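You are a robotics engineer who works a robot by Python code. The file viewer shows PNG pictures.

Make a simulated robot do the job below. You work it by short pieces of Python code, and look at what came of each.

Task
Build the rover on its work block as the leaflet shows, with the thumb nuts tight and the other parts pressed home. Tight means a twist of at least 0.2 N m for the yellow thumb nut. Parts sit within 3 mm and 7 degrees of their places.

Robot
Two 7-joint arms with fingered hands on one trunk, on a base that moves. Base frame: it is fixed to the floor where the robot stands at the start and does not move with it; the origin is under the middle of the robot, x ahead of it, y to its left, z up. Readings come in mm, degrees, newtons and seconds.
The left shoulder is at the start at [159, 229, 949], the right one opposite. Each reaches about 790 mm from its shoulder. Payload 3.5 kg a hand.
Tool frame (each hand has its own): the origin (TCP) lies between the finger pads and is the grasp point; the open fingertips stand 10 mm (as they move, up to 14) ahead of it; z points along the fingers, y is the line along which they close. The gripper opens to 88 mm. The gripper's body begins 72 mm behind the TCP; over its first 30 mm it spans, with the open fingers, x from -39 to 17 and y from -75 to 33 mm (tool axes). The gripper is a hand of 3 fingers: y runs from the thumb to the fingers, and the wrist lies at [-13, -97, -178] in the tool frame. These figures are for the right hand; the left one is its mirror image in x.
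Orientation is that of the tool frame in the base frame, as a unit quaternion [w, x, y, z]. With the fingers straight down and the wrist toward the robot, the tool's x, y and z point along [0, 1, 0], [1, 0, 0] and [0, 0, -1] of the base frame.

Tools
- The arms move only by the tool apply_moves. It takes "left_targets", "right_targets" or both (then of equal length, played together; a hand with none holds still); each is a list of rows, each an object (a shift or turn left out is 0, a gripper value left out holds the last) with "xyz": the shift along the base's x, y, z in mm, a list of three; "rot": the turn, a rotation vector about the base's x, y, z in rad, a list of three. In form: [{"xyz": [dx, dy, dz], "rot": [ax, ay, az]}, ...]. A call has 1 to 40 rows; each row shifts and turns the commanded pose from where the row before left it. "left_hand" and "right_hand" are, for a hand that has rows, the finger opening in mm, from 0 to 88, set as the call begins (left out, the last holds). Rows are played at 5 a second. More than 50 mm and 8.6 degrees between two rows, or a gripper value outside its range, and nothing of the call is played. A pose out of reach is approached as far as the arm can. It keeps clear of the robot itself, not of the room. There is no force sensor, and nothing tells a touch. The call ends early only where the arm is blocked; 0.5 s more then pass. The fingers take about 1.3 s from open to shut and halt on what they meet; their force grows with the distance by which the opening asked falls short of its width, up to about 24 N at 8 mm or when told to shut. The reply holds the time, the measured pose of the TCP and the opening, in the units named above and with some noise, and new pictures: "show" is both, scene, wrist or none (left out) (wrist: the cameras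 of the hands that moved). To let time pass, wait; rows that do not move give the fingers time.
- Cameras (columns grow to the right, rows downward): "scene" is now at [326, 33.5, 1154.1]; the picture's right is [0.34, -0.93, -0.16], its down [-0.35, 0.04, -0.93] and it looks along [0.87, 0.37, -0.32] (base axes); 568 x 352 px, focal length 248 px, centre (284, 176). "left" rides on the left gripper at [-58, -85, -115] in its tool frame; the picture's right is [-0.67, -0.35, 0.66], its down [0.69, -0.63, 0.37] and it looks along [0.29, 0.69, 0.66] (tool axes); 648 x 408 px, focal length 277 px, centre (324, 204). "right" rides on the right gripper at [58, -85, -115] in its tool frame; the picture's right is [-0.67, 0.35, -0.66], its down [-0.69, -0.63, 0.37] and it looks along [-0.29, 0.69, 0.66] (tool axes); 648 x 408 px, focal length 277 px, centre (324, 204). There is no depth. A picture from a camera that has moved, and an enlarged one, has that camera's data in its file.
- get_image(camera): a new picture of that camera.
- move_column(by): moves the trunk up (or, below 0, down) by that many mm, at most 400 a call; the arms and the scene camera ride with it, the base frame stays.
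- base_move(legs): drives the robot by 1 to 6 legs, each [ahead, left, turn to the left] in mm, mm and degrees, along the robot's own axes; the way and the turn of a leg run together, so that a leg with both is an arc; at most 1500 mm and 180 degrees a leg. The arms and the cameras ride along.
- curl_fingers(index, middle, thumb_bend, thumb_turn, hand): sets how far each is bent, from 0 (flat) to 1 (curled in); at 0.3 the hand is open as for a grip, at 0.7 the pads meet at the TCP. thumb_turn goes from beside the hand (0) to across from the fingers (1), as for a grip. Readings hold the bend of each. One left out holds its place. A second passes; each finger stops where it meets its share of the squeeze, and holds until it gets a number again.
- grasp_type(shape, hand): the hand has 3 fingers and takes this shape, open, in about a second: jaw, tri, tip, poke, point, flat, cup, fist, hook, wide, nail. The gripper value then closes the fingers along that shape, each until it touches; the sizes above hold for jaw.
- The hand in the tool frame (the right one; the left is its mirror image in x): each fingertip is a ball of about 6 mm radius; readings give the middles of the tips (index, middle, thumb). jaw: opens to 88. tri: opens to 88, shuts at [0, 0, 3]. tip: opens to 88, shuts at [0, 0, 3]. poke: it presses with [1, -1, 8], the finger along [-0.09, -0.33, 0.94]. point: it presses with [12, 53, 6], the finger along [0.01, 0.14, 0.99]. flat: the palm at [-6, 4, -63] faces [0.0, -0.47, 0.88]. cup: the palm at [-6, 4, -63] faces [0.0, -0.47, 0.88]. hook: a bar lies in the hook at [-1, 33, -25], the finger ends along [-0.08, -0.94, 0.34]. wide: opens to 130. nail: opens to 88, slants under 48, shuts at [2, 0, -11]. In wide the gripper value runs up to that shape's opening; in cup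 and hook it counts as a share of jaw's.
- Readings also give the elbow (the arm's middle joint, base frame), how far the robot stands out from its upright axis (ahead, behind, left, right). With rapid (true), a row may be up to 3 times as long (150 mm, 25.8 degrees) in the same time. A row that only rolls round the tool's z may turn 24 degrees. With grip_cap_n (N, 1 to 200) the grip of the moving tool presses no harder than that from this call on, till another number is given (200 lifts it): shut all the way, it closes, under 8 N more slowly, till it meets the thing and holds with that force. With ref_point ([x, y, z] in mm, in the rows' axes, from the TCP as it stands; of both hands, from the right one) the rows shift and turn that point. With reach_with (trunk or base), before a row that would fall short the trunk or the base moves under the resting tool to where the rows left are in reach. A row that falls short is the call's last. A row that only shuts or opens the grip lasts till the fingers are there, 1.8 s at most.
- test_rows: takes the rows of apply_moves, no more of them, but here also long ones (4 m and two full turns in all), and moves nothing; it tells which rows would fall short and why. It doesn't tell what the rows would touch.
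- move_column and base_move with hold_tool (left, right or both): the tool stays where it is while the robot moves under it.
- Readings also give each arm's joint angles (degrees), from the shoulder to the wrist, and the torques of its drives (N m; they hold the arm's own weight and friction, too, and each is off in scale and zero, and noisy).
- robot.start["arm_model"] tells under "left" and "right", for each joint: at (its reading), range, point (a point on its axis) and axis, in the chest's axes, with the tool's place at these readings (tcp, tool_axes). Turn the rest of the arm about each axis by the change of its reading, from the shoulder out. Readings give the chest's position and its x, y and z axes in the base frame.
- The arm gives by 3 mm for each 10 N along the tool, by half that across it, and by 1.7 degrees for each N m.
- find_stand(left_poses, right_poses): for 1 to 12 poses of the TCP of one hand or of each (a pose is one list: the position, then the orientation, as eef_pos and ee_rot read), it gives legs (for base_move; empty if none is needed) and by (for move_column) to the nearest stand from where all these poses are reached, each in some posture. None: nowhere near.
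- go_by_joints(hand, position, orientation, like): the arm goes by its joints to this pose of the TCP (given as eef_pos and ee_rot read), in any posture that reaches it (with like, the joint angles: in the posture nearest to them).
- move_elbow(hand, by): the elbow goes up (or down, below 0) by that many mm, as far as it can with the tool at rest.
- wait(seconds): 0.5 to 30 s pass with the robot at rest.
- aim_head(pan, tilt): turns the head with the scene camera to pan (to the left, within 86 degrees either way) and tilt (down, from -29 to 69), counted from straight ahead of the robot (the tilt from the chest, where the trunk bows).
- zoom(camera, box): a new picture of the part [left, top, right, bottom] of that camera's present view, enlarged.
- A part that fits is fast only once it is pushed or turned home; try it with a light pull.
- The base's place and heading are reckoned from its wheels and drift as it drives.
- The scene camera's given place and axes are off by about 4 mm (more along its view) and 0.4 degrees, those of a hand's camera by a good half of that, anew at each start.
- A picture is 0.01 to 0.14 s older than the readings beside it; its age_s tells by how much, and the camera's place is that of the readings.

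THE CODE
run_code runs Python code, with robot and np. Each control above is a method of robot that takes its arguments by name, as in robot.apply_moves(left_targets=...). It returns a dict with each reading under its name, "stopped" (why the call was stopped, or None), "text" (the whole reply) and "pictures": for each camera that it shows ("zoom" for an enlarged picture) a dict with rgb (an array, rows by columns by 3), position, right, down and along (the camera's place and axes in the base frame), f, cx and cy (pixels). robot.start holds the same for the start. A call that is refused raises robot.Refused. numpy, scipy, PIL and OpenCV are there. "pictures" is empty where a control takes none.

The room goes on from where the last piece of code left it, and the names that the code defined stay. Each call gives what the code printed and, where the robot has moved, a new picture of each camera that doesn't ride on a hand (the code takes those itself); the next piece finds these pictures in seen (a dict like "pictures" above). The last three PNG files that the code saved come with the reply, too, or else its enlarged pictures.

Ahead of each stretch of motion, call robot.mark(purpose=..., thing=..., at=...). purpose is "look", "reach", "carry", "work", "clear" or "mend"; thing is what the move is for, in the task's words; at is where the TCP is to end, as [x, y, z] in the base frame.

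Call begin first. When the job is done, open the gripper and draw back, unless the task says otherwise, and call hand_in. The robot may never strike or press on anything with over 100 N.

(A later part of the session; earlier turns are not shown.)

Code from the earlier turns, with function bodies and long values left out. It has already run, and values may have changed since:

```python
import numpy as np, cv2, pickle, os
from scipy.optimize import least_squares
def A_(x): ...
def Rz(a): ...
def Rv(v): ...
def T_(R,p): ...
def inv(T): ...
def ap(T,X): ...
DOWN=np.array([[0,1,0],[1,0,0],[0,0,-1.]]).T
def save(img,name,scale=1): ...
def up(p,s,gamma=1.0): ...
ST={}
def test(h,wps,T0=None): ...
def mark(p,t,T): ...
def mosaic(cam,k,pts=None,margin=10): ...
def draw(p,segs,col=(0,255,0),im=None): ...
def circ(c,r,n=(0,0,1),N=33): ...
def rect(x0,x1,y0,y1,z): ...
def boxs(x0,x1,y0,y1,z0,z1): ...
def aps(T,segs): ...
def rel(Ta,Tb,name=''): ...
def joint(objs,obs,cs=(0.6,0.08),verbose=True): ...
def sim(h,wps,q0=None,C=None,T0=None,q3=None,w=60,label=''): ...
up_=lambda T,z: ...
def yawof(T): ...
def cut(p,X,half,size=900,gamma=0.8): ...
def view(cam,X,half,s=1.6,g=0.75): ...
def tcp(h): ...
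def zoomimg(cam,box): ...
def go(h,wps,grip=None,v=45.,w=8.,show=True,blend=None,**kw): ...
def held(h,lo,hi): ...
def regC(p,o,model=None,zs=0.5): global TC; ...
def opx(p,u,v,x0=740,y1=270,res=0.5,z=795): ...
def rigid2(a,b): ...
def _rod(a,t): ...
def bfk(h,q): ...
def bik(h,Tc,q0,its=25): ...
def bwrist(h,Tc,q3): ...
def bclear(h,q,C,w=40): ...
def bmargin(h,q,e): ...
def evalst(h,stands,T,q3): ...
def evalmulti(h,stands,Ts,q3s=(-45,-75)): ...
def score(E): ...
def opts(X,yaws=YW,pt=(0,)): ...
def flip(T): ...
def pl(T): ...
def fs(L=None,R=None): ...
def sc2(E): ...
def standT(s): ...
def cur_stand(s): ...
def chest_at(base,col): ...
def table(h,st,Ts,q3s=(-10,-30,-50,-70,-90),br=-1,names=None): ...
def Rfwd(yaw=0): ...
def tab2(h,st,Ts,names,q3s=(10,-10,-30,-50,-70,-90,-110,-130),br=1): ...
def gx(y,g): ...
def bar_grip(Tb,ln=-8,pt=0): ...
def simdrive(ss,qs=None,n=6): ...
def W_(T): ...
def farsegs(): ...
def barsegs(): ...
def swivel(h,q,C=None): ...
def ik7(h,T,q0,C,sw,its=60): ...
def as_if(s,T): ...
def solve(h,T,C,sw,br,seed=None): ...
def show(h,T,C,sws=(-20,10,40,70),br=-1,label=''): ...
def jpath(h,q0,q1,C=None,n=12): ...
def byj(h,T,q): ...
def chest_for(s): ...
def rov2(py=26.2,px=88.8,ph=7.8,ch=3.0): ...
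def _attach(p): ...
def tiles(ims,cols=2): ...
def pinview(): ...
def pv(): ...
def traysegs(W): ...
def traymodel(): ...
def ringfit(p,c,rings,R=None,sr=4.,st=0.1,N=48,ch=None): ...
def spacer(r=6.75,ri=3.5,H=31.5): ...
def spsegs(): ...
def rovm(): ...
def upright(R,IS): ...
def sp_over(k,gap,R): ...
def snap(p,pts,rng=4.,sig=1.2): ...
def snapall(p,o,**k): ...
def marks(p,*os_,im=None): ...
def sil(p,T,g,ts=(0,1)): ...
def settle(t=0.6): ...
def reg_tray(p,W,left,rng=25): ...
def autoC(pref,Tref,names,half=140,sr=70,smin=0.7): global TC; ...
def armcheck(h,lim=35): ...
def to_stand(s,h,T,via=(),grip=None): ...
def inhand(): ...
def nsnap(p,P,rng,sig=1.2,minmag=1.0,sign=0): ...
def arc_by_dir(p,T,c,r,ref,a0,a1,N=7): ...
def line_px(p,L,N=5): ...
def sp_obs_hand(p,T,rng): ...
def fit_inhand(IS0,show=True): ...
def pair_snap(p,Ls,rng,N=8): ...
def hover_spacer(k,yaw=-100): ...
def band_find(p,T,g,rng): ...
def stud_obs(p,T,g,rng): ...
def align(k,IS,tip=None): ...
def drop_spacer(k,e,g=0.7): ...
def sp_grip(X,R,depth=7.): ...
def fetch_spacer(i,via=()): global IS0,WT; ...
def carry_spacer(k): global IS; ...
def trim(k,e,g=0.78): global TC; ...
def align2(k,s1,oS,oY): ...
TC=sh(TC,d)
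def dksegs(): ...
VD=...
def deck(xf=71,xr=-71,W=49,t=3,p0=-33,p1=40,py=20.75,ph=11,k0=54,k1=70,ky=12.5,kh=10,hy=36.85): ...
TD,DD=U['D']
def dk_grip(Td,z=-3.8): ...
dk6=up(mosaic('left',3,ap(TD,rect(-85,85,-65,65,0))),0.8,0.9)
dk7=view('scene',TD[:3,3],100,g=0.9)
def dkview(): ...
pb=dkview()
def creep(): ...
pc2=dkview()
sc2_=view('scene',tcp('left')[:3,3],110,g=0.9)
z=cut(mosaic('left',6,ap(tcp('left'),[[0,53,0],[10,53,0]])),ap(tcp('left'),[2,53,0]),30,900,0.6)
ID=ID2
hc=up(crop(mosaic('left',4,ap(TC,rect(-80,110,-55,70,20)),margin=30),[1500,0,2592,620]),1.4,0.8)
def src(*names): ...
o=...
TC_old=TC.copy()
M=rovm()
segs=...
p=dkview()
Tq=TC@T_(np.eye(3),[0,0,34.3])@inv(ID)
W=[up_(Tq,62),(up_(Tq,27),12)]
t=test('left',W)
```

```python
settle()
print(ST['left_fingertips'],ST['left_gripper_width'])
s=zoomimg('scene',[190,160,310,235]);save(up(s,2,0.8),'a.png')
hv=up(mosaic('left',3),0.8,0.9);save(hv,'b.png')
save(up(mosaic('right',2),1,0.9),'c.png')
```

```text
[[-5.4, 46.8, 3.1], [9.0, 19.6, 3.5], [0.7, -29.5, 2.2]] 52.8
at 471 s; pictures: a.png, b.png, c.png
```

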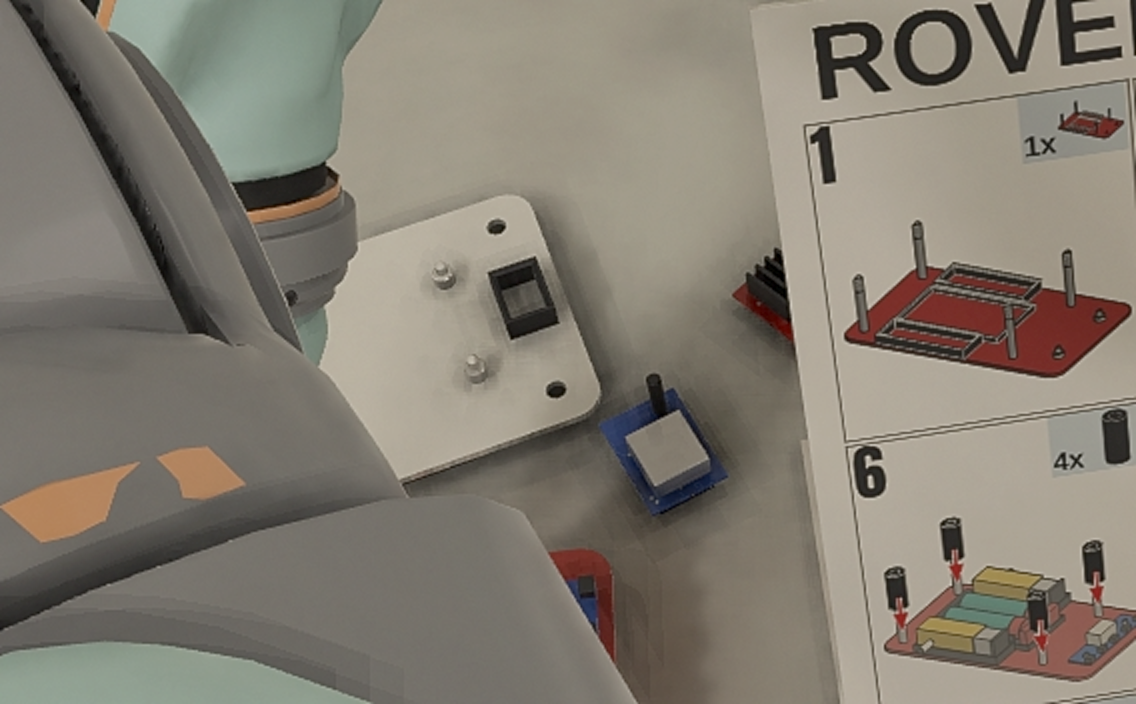

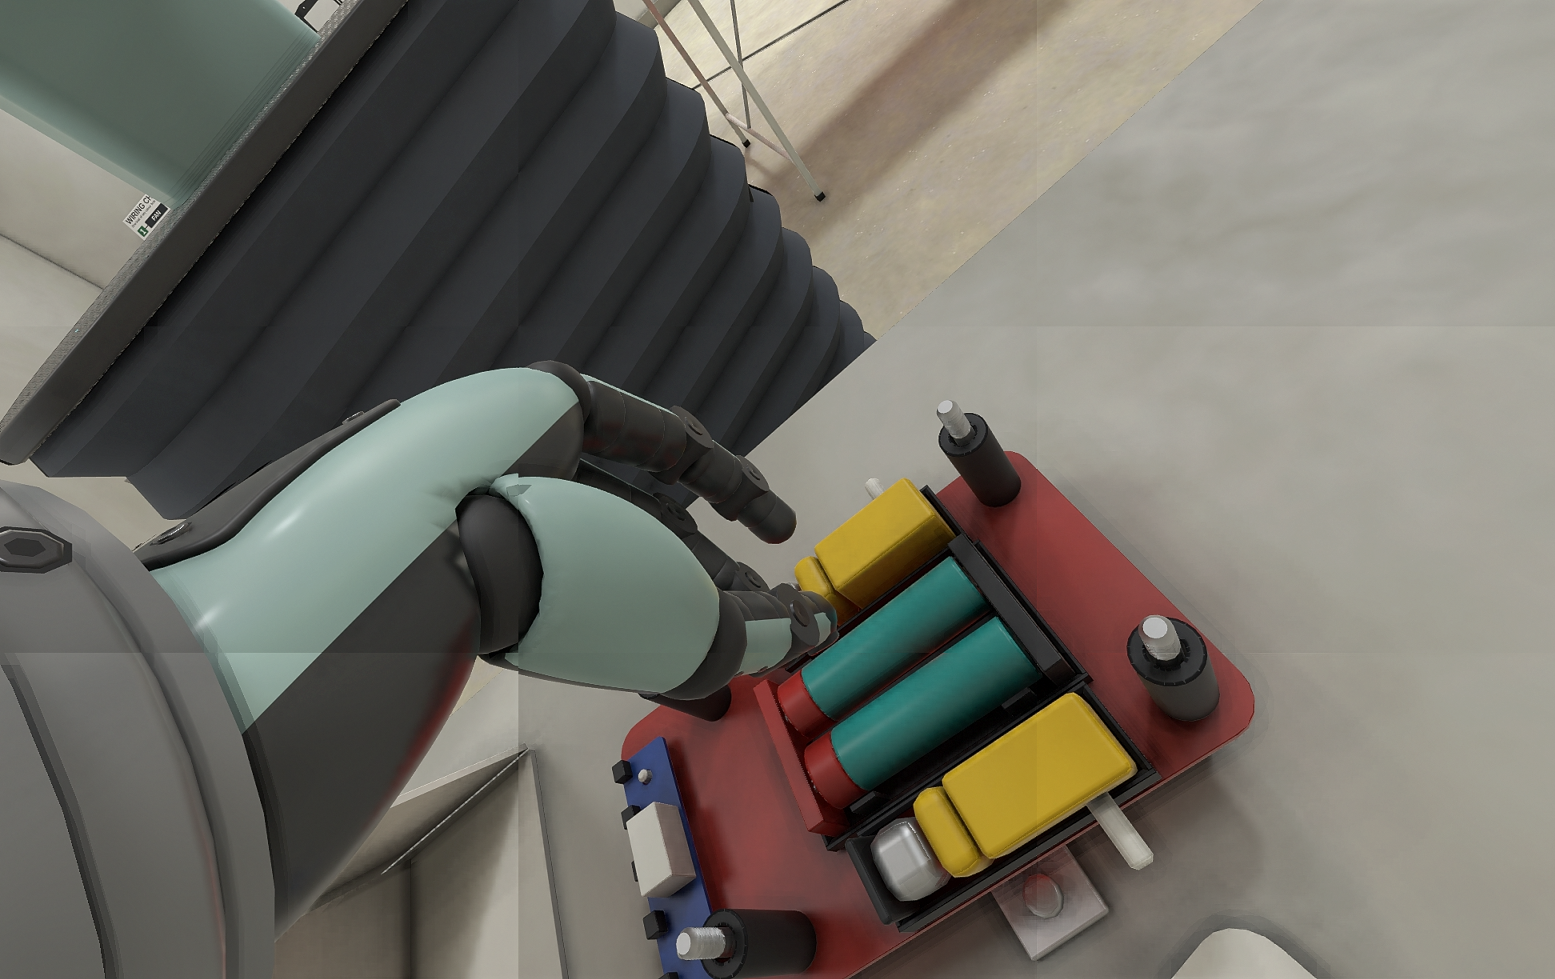

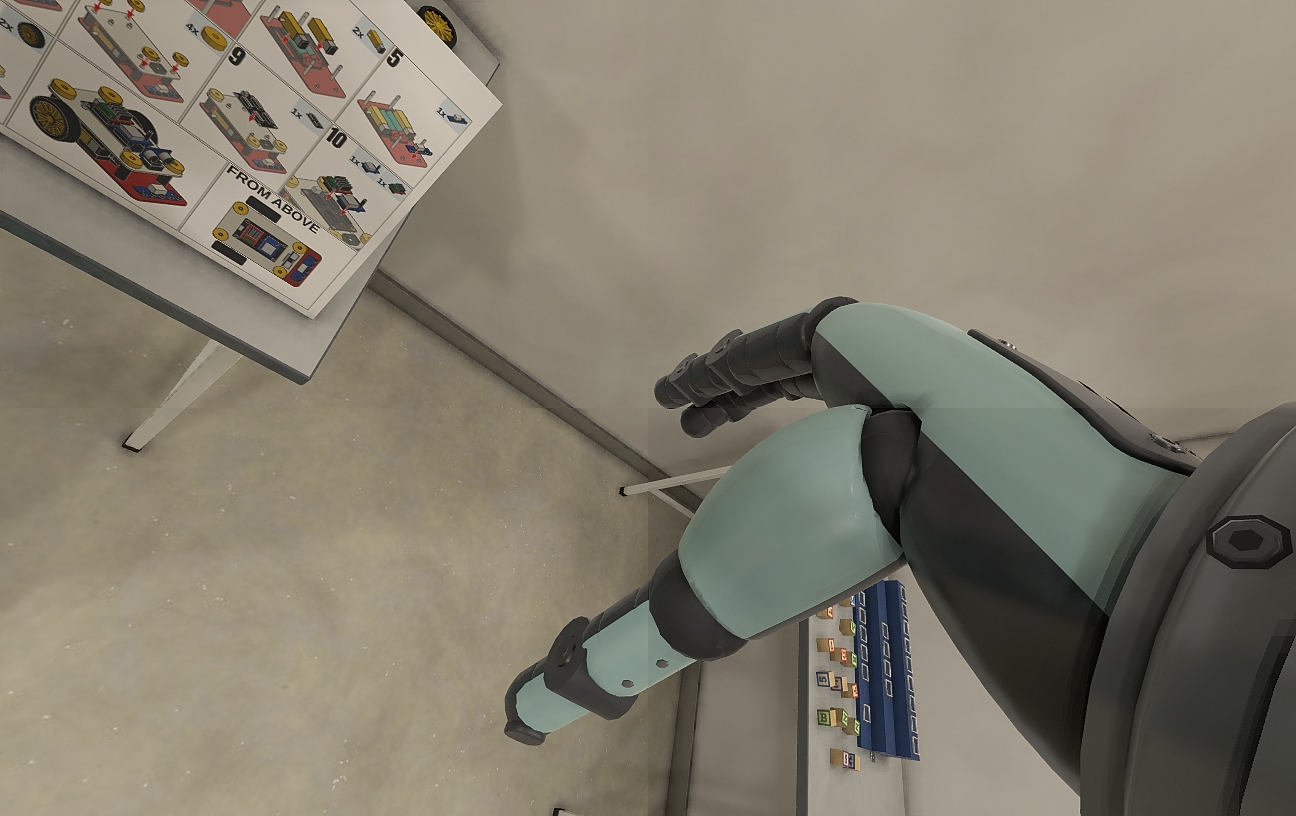

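```python
import linecache
ks=sorted([k for k in linecache.cache if k.startswith('code')],key=lambda k:int(k[4:]))
print(ks[-20:])
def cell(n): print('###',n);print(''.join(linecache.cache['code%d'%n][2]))
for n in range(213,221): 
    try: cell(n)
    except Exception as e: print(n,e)
```

```text
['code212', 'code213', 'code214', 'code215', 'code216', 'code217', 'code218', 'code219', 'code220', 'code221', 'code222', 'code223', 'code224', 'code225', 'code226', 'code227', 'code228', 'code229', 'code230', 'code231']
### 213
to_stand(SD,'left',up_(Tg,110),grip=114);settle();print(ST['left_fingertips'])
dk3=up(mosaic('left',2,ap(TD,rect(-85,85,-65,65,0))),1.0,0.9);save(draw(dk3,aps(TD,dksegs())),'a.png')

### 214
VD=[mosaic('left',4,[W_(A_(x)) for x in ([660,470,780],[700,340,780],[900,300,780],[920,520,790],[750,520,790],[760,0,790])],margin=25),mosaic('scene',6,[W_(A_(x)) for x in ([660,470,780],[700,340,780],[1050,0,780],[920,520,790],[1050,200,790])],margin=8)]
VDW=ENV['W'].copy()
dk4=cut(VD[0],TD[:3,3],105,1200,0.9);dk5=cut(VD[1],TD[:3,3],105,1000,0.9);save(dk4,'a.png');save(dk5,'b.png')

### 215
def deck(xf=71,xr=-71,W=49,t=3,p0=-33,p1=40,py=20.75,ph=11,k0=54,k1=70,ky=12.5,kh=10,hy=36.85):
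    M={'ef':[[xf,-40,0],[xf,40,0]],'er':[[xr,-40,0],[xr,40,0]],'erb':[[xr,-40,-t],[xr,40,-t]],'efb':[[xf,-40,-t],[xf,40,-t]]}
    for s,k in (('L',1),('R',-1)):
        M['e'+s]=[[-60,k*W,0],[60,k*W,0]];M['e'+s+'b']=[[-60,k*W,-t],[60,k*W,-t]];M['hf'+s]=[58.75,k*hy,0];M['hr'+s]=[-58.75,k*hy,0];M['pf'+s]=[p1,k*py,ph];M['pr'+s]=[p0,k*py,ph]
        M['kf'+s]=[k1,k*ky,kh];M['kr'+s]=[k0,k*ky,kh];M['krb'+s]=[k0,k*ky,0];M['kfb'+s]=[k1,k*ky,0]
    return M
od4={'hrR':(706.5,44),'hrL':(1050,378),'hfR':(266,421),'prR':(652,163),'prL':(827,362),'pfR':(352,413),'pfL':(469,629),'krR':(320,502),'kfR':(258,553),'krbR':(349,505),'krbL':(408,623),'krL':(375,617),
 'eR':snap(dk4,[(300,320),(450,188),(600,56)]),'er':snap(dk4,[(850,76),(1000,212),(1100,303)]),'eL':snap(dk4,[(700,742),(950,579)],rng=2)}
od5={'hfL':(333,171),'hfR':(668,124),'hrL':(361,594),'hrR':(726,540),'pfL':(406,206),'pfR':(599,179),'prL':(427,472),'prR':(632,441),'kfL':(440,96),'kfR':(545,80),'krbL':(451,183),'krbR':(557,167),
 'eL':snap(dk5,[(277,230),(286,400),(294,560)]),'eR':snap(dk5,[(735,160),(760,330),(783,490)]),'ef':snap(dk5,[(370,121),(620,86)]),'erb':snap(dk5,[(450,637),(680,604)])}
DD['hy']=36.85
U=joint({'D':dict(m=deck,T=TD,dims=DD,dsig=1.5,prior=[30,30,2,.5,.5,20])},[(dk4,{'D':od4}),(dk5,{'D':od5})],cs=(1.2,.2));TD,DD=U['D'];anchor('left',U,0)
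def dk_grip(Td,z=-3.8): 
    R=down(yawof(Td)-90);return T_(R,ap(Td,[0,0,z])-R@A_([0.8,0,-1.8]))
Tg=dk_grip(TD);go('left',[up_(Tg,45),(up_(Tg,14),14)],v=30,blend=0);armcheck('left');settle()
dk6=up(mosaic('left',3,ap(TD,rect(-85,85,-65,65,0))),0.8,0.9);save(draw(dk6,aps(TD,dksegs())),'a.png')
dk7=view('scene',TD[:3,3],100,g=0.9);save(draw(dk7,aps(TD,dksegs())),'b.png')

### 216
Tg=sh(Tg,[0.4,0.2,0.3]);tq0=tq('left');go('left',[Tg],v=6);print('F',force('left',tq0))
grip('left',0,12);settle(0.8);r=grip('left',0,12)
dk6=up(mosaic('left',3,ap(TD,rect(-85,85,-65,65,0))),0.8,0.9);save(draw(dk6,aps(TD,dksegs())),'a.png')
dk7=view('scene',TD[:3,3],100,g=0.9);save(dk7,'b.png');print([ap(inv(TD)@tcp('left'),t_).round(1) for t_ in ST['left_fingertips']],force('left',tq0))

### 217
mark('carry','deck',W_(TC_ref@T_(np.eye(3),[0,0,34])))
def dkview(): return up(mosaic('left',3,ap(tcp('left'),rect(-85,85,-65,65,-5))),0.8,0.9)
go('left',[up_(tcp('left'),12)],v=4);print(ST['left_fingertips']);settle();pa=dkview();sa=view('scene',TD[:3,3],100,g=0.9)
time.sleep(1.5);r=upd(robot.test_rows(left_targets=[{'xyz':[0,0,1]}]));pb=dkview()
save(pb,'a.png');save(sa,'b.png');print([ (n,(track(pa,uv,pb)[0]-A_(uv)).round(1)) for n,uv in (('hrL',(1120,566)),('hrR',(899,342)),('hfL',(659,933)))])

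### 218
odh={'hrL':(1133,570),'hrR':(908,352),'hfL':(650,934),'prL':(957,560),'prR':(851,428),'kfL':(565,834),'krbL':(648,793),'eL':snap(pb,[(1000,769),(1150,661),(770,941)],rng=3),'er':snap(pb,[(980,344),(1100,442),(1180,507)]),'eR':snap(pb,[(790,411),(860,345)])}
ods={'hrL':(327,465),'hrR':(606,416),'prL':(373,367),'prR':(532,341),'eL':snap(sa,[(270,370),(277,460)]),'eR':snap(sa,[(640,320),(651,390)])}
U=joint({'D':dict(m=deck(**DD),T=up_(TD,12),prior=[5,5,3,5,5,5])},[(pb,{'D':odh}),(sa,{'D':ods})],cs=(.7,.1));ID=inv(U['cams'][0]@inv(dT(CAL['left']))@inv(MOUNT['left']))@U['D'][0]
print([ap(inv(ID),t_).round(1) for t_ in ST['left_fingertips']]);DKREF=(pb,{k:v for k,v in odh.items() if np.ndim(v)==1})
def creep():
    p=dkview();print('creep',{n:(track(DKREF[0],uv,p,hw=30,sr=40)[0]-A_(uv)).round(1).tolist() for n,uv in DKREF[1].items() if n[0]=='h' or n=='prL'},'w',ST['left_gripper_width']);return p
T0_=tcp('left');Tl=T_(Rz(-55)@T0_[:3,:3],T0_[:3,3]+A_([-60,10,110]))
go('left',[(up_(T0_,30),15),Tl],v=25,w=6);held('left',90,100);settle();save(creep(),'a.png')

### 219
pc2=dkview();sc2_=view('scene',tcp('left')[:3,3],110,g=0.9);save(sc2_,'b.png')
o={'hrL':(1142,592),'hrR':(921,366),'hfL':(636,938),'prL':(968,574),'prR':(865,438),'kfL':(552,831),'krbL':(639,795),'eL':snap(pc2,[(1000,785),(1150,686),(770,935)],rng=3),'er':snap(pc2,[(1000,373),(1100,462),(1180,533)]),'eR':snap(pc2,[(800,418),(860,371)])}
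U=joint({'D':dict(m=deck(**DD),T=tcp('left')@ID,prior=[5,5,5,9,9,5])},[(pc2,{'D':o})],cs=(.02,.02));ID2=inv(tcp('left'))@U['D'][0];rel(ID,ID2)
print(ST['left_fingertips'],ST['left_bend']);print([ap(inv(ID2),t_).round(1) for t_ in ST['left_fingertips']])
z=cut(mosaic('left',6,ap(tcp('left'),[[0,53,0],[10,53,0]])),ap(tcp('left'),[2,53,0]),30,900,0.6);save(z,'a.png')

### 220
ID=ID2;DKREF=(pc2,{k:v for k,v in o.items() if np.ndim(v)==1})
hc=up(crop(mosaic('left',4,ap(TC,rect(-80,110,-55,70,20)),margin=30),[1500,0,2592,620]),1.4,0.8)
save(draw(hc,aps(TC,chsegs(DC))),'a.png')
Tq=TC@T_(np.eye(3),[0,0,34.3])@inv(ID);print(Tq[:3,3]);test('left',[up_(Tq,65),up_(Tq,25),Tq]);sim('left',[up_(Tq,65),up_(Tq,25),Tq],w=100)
at 471 s; pictures: none, as the robot has not moved
```

```python
print(TD,ST['t']);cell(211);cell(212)
s6=mosaic('scene',6,[[650,560,790],[800,560,790],[800,380,790],[650,380,790]],margin=8)
a=cut(s6,A_([715,470,790]),110,1200,0.85);save(a,'a.png')
b=cut(VD[1],A_([715,470,790]),110,1200,0.85);save(b,'b.png')
```

```text
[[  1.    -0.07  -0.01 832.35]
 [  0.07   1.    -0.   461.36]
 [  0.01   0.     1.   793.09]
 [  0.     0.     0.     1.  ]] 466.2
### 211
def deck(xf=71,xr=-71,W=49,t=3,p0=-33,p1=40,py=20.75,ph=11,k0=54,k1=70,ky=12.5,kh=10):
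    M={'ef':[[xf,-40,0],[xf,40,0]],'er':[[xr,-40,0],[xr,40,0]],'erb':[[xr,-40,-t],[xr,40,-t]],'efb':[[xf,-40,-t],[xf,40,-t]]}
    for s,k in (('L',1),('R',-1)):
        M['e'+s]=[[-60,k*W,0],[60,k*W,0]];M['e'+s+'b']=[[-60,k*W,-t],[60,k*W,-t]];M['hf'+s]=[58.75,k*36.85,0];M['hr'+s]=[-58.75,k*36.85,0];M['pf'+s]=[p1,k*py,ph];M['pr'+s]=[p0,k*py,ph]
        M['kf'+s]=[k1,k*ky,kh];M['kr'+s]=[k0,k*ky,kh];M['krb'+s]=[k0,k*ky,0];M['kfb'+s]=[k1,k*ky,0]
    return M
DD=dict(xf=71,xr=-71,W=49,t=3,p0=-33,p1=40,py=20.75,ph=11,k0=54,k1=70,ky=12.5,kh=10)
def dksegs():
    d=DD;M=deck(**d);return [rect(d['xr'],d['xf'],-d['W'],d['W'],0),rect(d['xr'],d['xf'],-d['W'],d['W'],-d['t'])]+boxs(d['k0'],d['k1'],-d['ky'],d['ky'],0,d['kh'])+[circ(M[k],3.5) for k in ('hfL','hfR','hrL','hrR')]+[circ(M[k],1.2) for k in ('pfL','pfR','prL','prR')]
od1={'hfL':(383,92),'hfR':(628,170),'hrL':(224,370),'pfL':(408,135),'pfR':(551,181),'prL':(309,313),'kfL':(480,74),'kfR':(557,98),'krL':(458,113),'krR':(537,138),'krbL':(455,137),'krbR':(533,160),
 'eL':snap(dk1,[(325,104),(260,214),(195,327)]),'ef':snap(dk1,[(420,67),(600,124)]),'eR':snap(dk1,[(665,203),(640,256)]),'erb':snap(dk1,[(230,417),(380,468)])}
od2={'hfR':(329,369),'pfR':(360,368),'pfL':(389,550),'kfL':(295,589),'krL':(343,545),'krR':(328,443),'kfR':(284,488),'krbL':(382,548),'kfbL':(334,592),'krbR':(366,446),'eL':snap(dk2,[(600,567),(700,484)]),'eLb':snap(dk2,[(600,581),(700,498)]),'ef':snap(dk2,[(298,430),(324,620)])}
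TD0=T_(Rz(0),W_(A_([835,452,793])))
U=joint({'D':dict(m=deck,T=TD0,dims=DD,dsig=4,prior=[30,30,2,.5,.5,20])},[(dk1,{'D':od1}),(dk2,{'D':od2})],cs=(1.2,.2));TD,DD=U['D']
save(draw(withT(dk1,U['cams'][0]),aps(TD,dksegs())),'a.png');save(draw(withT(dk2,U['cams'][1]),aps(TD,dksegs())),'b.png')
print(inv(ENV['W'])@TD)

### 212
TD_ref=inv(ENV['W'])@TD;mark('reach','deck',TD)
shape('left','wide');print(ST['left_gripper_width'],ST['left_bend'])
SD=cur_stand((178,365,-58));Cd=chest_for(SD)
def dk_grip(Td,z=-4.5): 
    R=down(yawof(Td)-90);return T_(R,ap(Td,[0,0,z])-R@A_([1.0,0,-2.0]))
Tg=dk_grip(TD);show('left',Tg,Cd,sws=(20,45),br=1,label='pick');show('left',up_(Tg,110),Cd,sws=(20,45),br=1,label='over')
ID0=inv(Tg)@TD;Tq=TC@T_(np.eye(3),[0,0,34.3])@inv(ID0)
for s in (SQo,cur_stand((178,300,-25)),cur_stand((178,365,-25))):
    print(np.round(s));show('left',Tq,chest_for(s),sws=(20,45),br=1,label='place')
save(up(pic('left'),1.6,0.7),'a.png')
at 471 s; pictures: a.png, b.png
```

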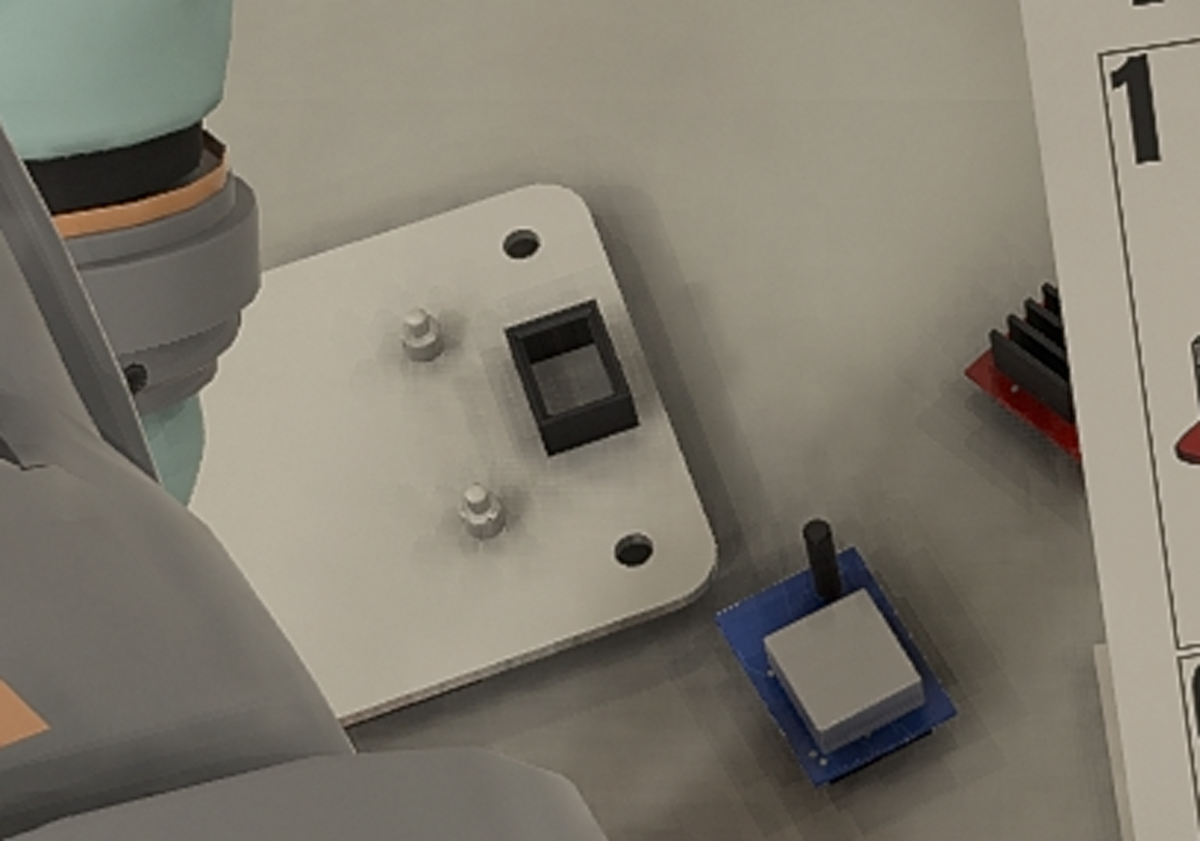

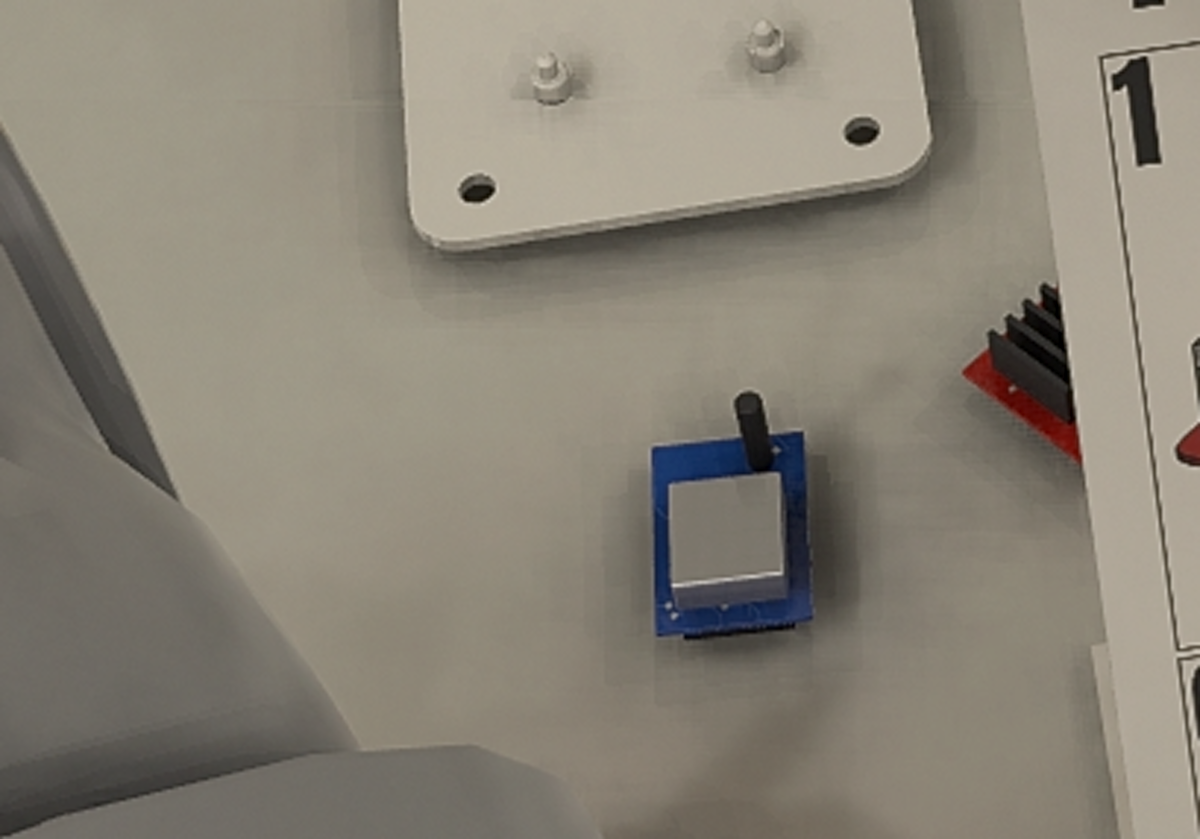

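```python
save(tiles([dk7['rgb'],sc2_['rgb']],1),'a.png');save(z,'b.png');save(dk6,'c.png');print(dk6['st'],pb['st'],pc2['st'])
```

```text
{'left_eef_pos': [831.2, 461.8, 788.5], 'left_ee_rot': [-0.001, 0.999, 0.037, 0.001], 'right_eef_pos': [219.1, -85.1, 1289.5], 'right_ee_rot': [0.052, 0.79, 0.607, -0.07], 'robot x, y, heading': [167.6, 390.3, -60.2], 'left_fingertips': [[-5.3, 53.0, -0.2], [9.8, 51.5, 3.0], [0.4, -54.9, -1.3]], 'right_fingertips': [[3.7, 49.4, 1.6], [-8.9, 49.9, 3.2], [0.8, -49.5, 0.9]], 't': 458.4} {'left_eef_pos': [832.0, 462.0, 799.6], 'left_ee_rot': [0.0, 0.999, 0.037, 0.0], 'right_eef_pos': [219.8, -85.2, 1289.8], 'right_ee_rot': [0.052, 0.79, 0.607, -0.071], 'robot x, y, heading': [167.6, 390.3, -60.2], 'left_fingertips': [[-5.3, 53.0, -0.2], [9.8, 51.5, 3.0], [-0.6, -54.6, -0.3]], 'right_fingertips': [[3.7, 49.4, 1.6], [-8.9, 49.9, 3.2], [0.8, -49.5, 0.9]], 't': 459.9} {'left_eef_pos': [771.8, 470.5, 909.4], 'left_ee_rot': [0.001, 0.904, -0.428, 0.002], 'right_eef_pos': [219.7, -85.2, 1289.8], 'right_ee_rot': [0.052, 0.79, 0.606, -0.071], 'robot x, y, heading': [167.6, 390.3, -60.2], 'left_fingertips': [[-4.4, 52.3, 1.0], [9.1, 51.3, 2.6], [-0.9, -56.2, -0.5]], 'right_fingertips': [[3.7, 49.4, 1.6], [-8.9, 49.9, 3.2], [0.8, -49.5, 0.9]], 't': 462.9}
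at 471 s; pictures: a.png, b.png, c.png
```

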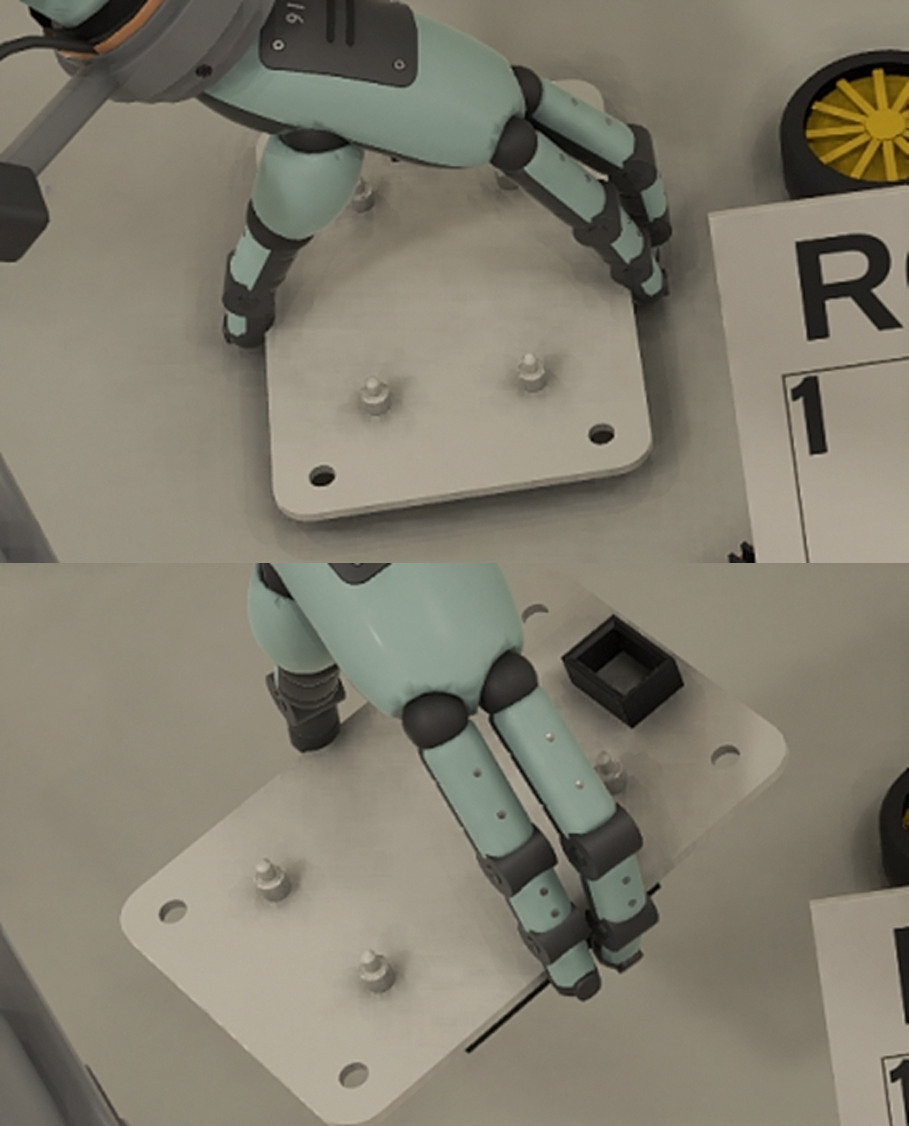

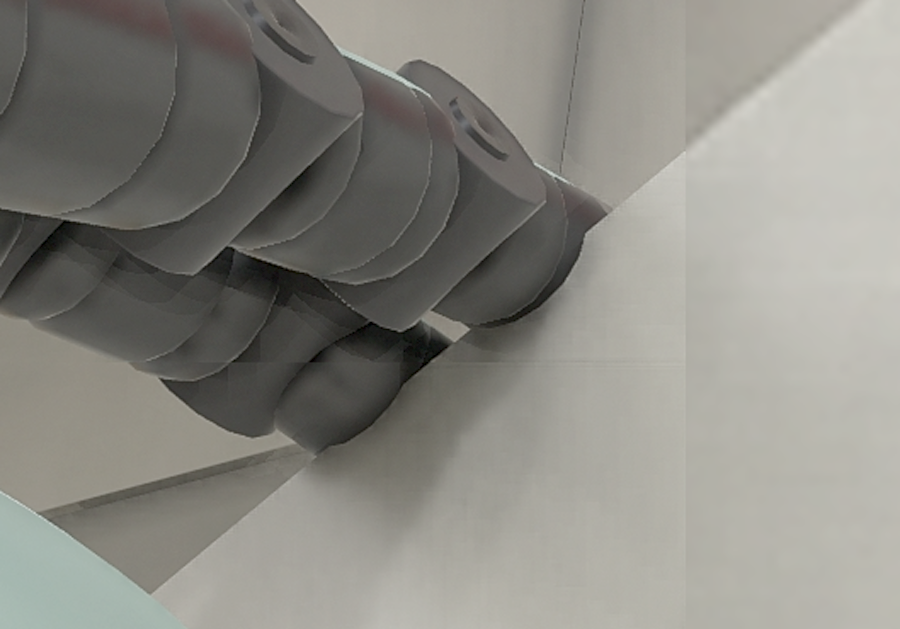

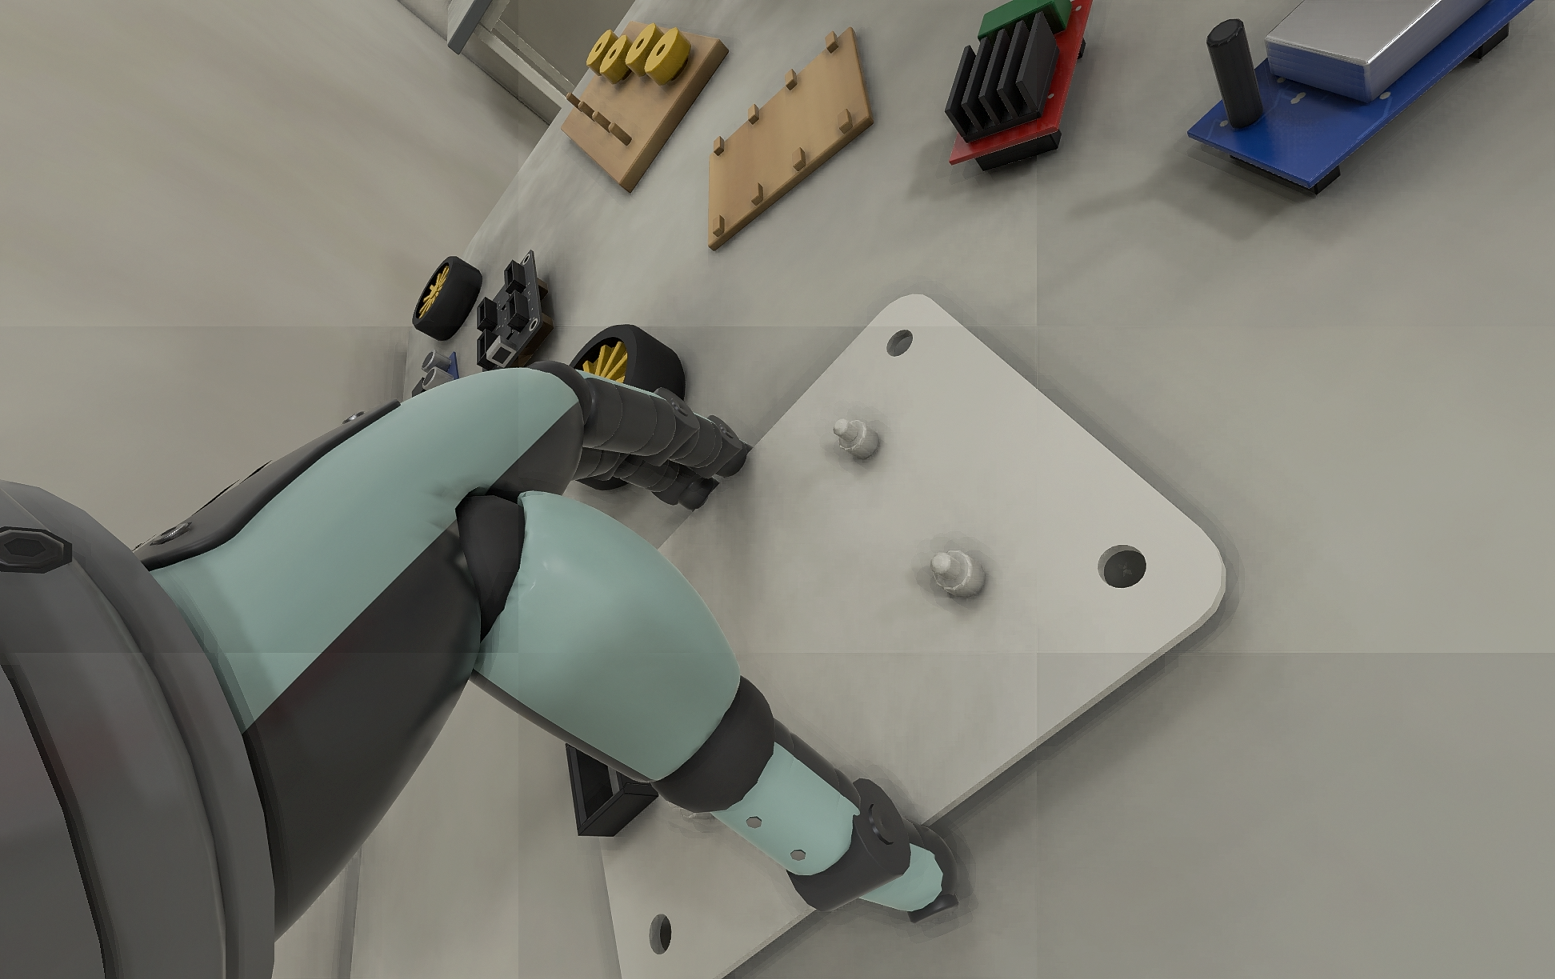

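```python
od={'hfL':(521,244),'hfR':(633,549),'pfL':(414,315),'pfR':(476,491),'kfL':(597,300),'krL':(506,329),'krR':(542,424),'kfR':(633,396),'kfbR':(638,426),'krbR':(549,455),
 'eL':snap(a,[(300,259),(400,227),(500,195)]),'ef':snap(a,[(605,258),(655,388),(705,520)]),'eRb':snap(a,[(400,705),(520,665),(650,620)])}
U=joint({'D':dict(m=deck(**DD),T=T_(Rz(-73),[745,520,793]),prior=[30,30,.7,.5,.5,20])},[(a,{'D':od})],cs=(.3,.05));TD=U['D'][0]
save(marks(a,od,im=draw(a,aps(TD,dksegs()))),'a.png')
hv=mosaic('left',4,ap(TC,rect(-75,100,-60,60,25)),margin=30)
M=rovm();ims=[];cuts={}
for k in ('srR','srL','sfL','pR'):
    c=cut(hv,ap(TC,M[k]),14,600,0.8);cuts[k]=c;ims.append(draw(c,[circ(ap(TC,M[k]),2.3)]))
save(tiles(ims),'b.png')
```

```text
D [703.58 530.57 792.98] [ -0.07   0.42 -73.35] sd [0.78 1.04 0.68 0.22 0.37 0.22] 
 rms 0.25 [('s0.kfR', 0.44), ('s0.kfL', 0.41), ('s0.pfL', 0.33)] cam dev [0.]
at 471 s; pictures: a.png, b.png
```

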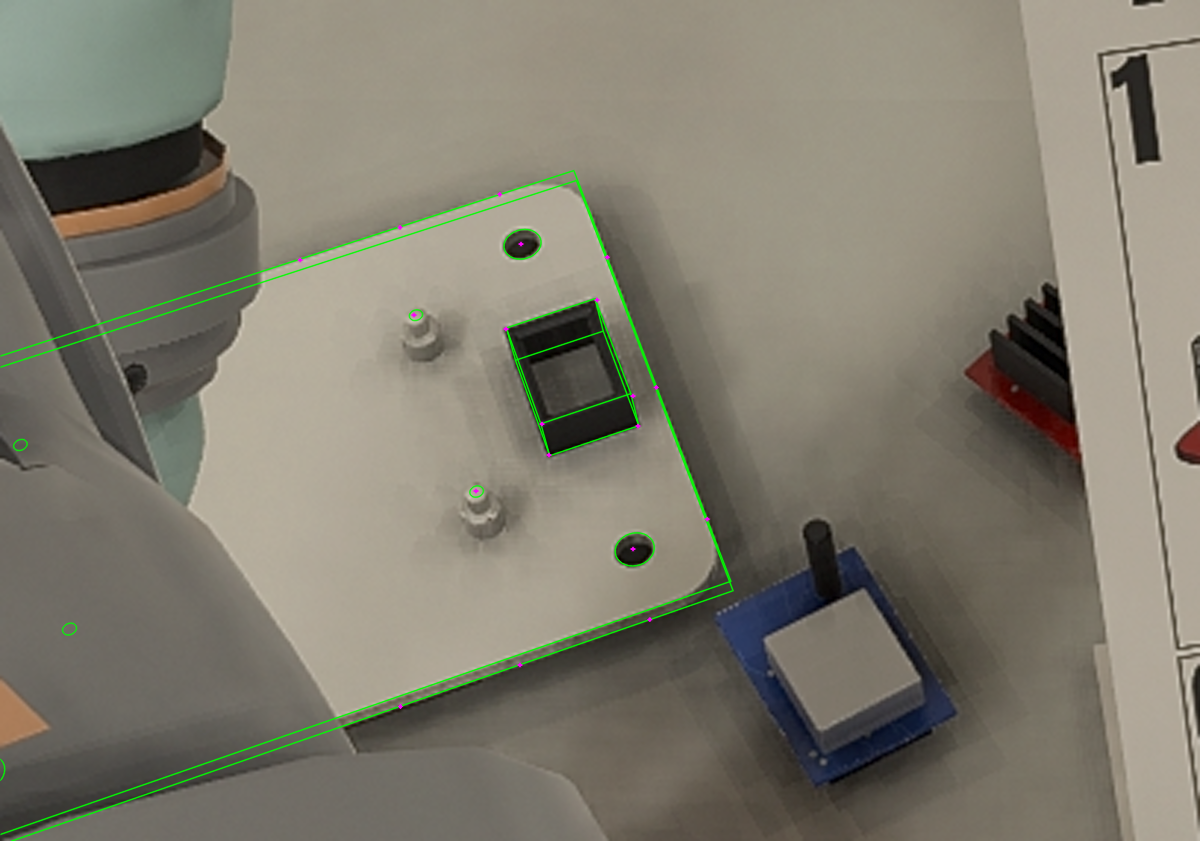

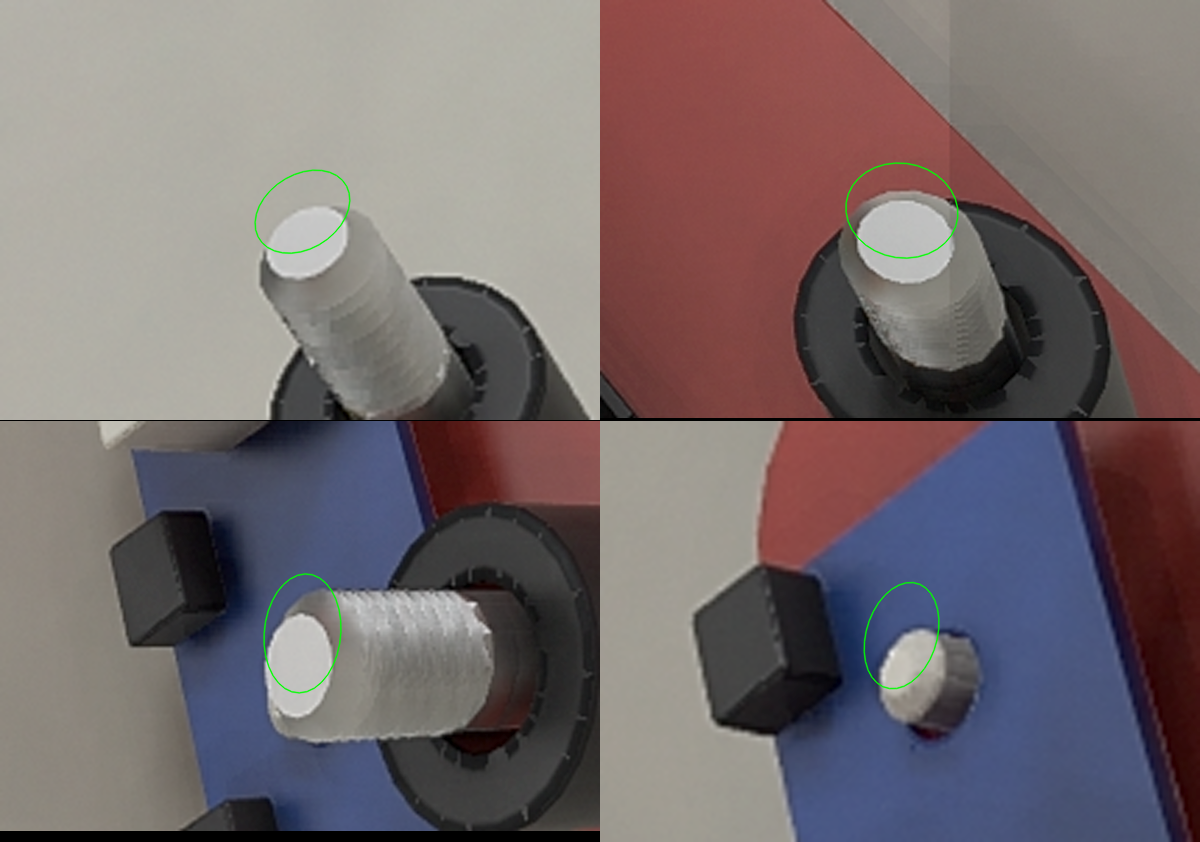

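```python
U=joint({'C':dict(m=rovm(),T=TC,prior=[5,5,2,.3,.3,2])},[(cuts['srR'],{'C':{'srR':(307,242)}}),(cuts['srL'],{'C':{'srL':(305,241)}}),(cuts['sfL'],{'C':{'sfL':(300,245)}})],cs=(.01,.01))
rel(TC,U['C'][0]);TCh=U['C'][0];HVREF=(hv,tcp('left'),TCh)
def dk_grip(Td,zs=(-4.6,-5.6,-6.0)):
    tips=A_([[-5.0,52.6,0.3],[9.6,51.5,2.9],[0.4,-54.9,-1.3]]);R0=DOWN.copy();R0=np.diag([1.,-1,-1])
    def mk(x): return T_(Rv(x[3:])@R0,x[:3])
    def f(x):
        P=ap(mk(x),tips);return np.r_[P[:,2]-zs,P[0,1]-P[1,1]+0.7,(P[0,1]+P[1,1])/2+P[2,1],((P[0,0]+P[1,0])/2+P[2,0])/2-0.5]
    s=least_squares(f,np.zeros(6));return T_(Rz(yawof(Td)),Td[:3,3])@mk(s.x),mk(s.x),np.degrees(s.x[3:])
Tg,G,ang=dk_grip(TD);print(Tg[:3,3],ang,G)
Tq=TCh@T_(np.eye(3),[0,0,34.3])@G
W=[up_(Tg,75),(up_(Tg,22),18)]
test('left',[up_(Tg,75),Tg,up_(Tg,80),up_(Tq,28),Tq]);sim('left',[up_(Tg,75),Tg,up_(Tg,80),up_(Tq,28),Tq],w=114)
```

```text
C [565.47 546.57 808.36] [  0.14  -0.07 -88.96] sd [0.16 0.22 0.13 0.21 0.22 0.08] 
 rms 0.03 [('l0.srR', 0.03), ('l1.srL', 0.03), ('l2.sfL', 0.01)] cam dev [0.]
 offset [ 0.81  1.18 -0.47] rot [ 0.14 -0.05 -0.03]
[701.99 531.03 787.48] [-1.99 -6.35 -1.31] [[ 0.99 -0.02  0.11 -0.89]
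 [-0.02 -1.   -0.04 -1.39]
 [ 0.11  0.03 -0.99 -5.5 ]
 [ 0.    0.    0.    1.  ]]
every row is in reach
left fingertips at the last pose, as now bent (base frame): [[535.0, 552.0, 836.0], [561.0, 538.0, 836.0], [563.0, 548.0, 836.0]]
 q [ -2. 103. -60.  88. -41.  71.  -3.] err 0 margin 31(j4) leaf/wall/table [121. 209. 109.] elbow [ 656.  620. 1281.]
 q [ -0.  88. -60.  75. -49.  71.  -2.] err 0 margin 51(j2) leaf/wall/table [151. 209.  34.] elbow [ 657.  622. 1205.]
 q [ -3. 104. -60.  88. -40.  71.  -3.] err 0 margin 43(j2) leaf/wall/table [137. 209.  74.] elbow [ 656.  620. 1285.]
 q [-13. 111. -60. 119. -44.  44.   2.] err 0 margin 25(j4) leaf/wall/table [128. 253. 112.] elbow [ 649.  617. 1320.]
 q [-12. 105. -60. 115. -50.  44.   6.] err 0 margin 29(j4) leaf/wall/table [132. 340.  84.] elbow [ 651.  627. 1290.]
at 471 s; pictures: scene
```

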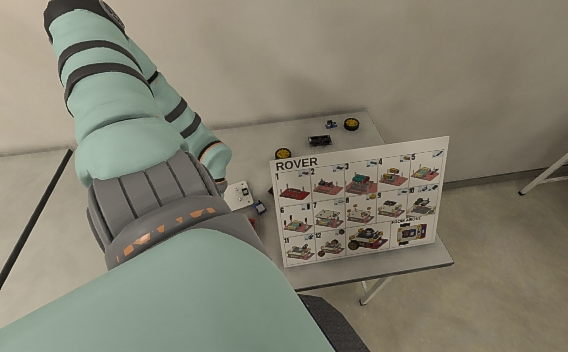

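```python
mark('mend','deck',Tg)
go('left',W,v=32,w=6,grip=113,blend=0,grip_cap_n=20);armcheck('left');settle();print(ST['left_fingertips'])
dk8=up(mosaic('left',3,ap(TD,rect(-85,85,-65,65,0))),0.8,0.9);save(draw(dk8,aps(TD,dksegs())),'a.png')
dk9=view('scene',TD[:3,3],100,g=0.9);save(draw(dk9,aps(TD,dksegs())),'b.png')
```

```text
left at [702.  531.  809.5] e [0.  0.3 0.9] [ 0.1  0.2 -0.2] w 106.9 q [ -2.  93. -60.  80. -46.  70.  -2.] elb [ 659.  621. 1230.] t 473.9
 sw 59 clear [178. 210.  57.]
[[-4.8, 61.6, -2.9], [8.8, 63.1, -3.9], [-0.4, -62.7, -6.1]]
at 479 s; pictures: scene, a.png, b.png
```

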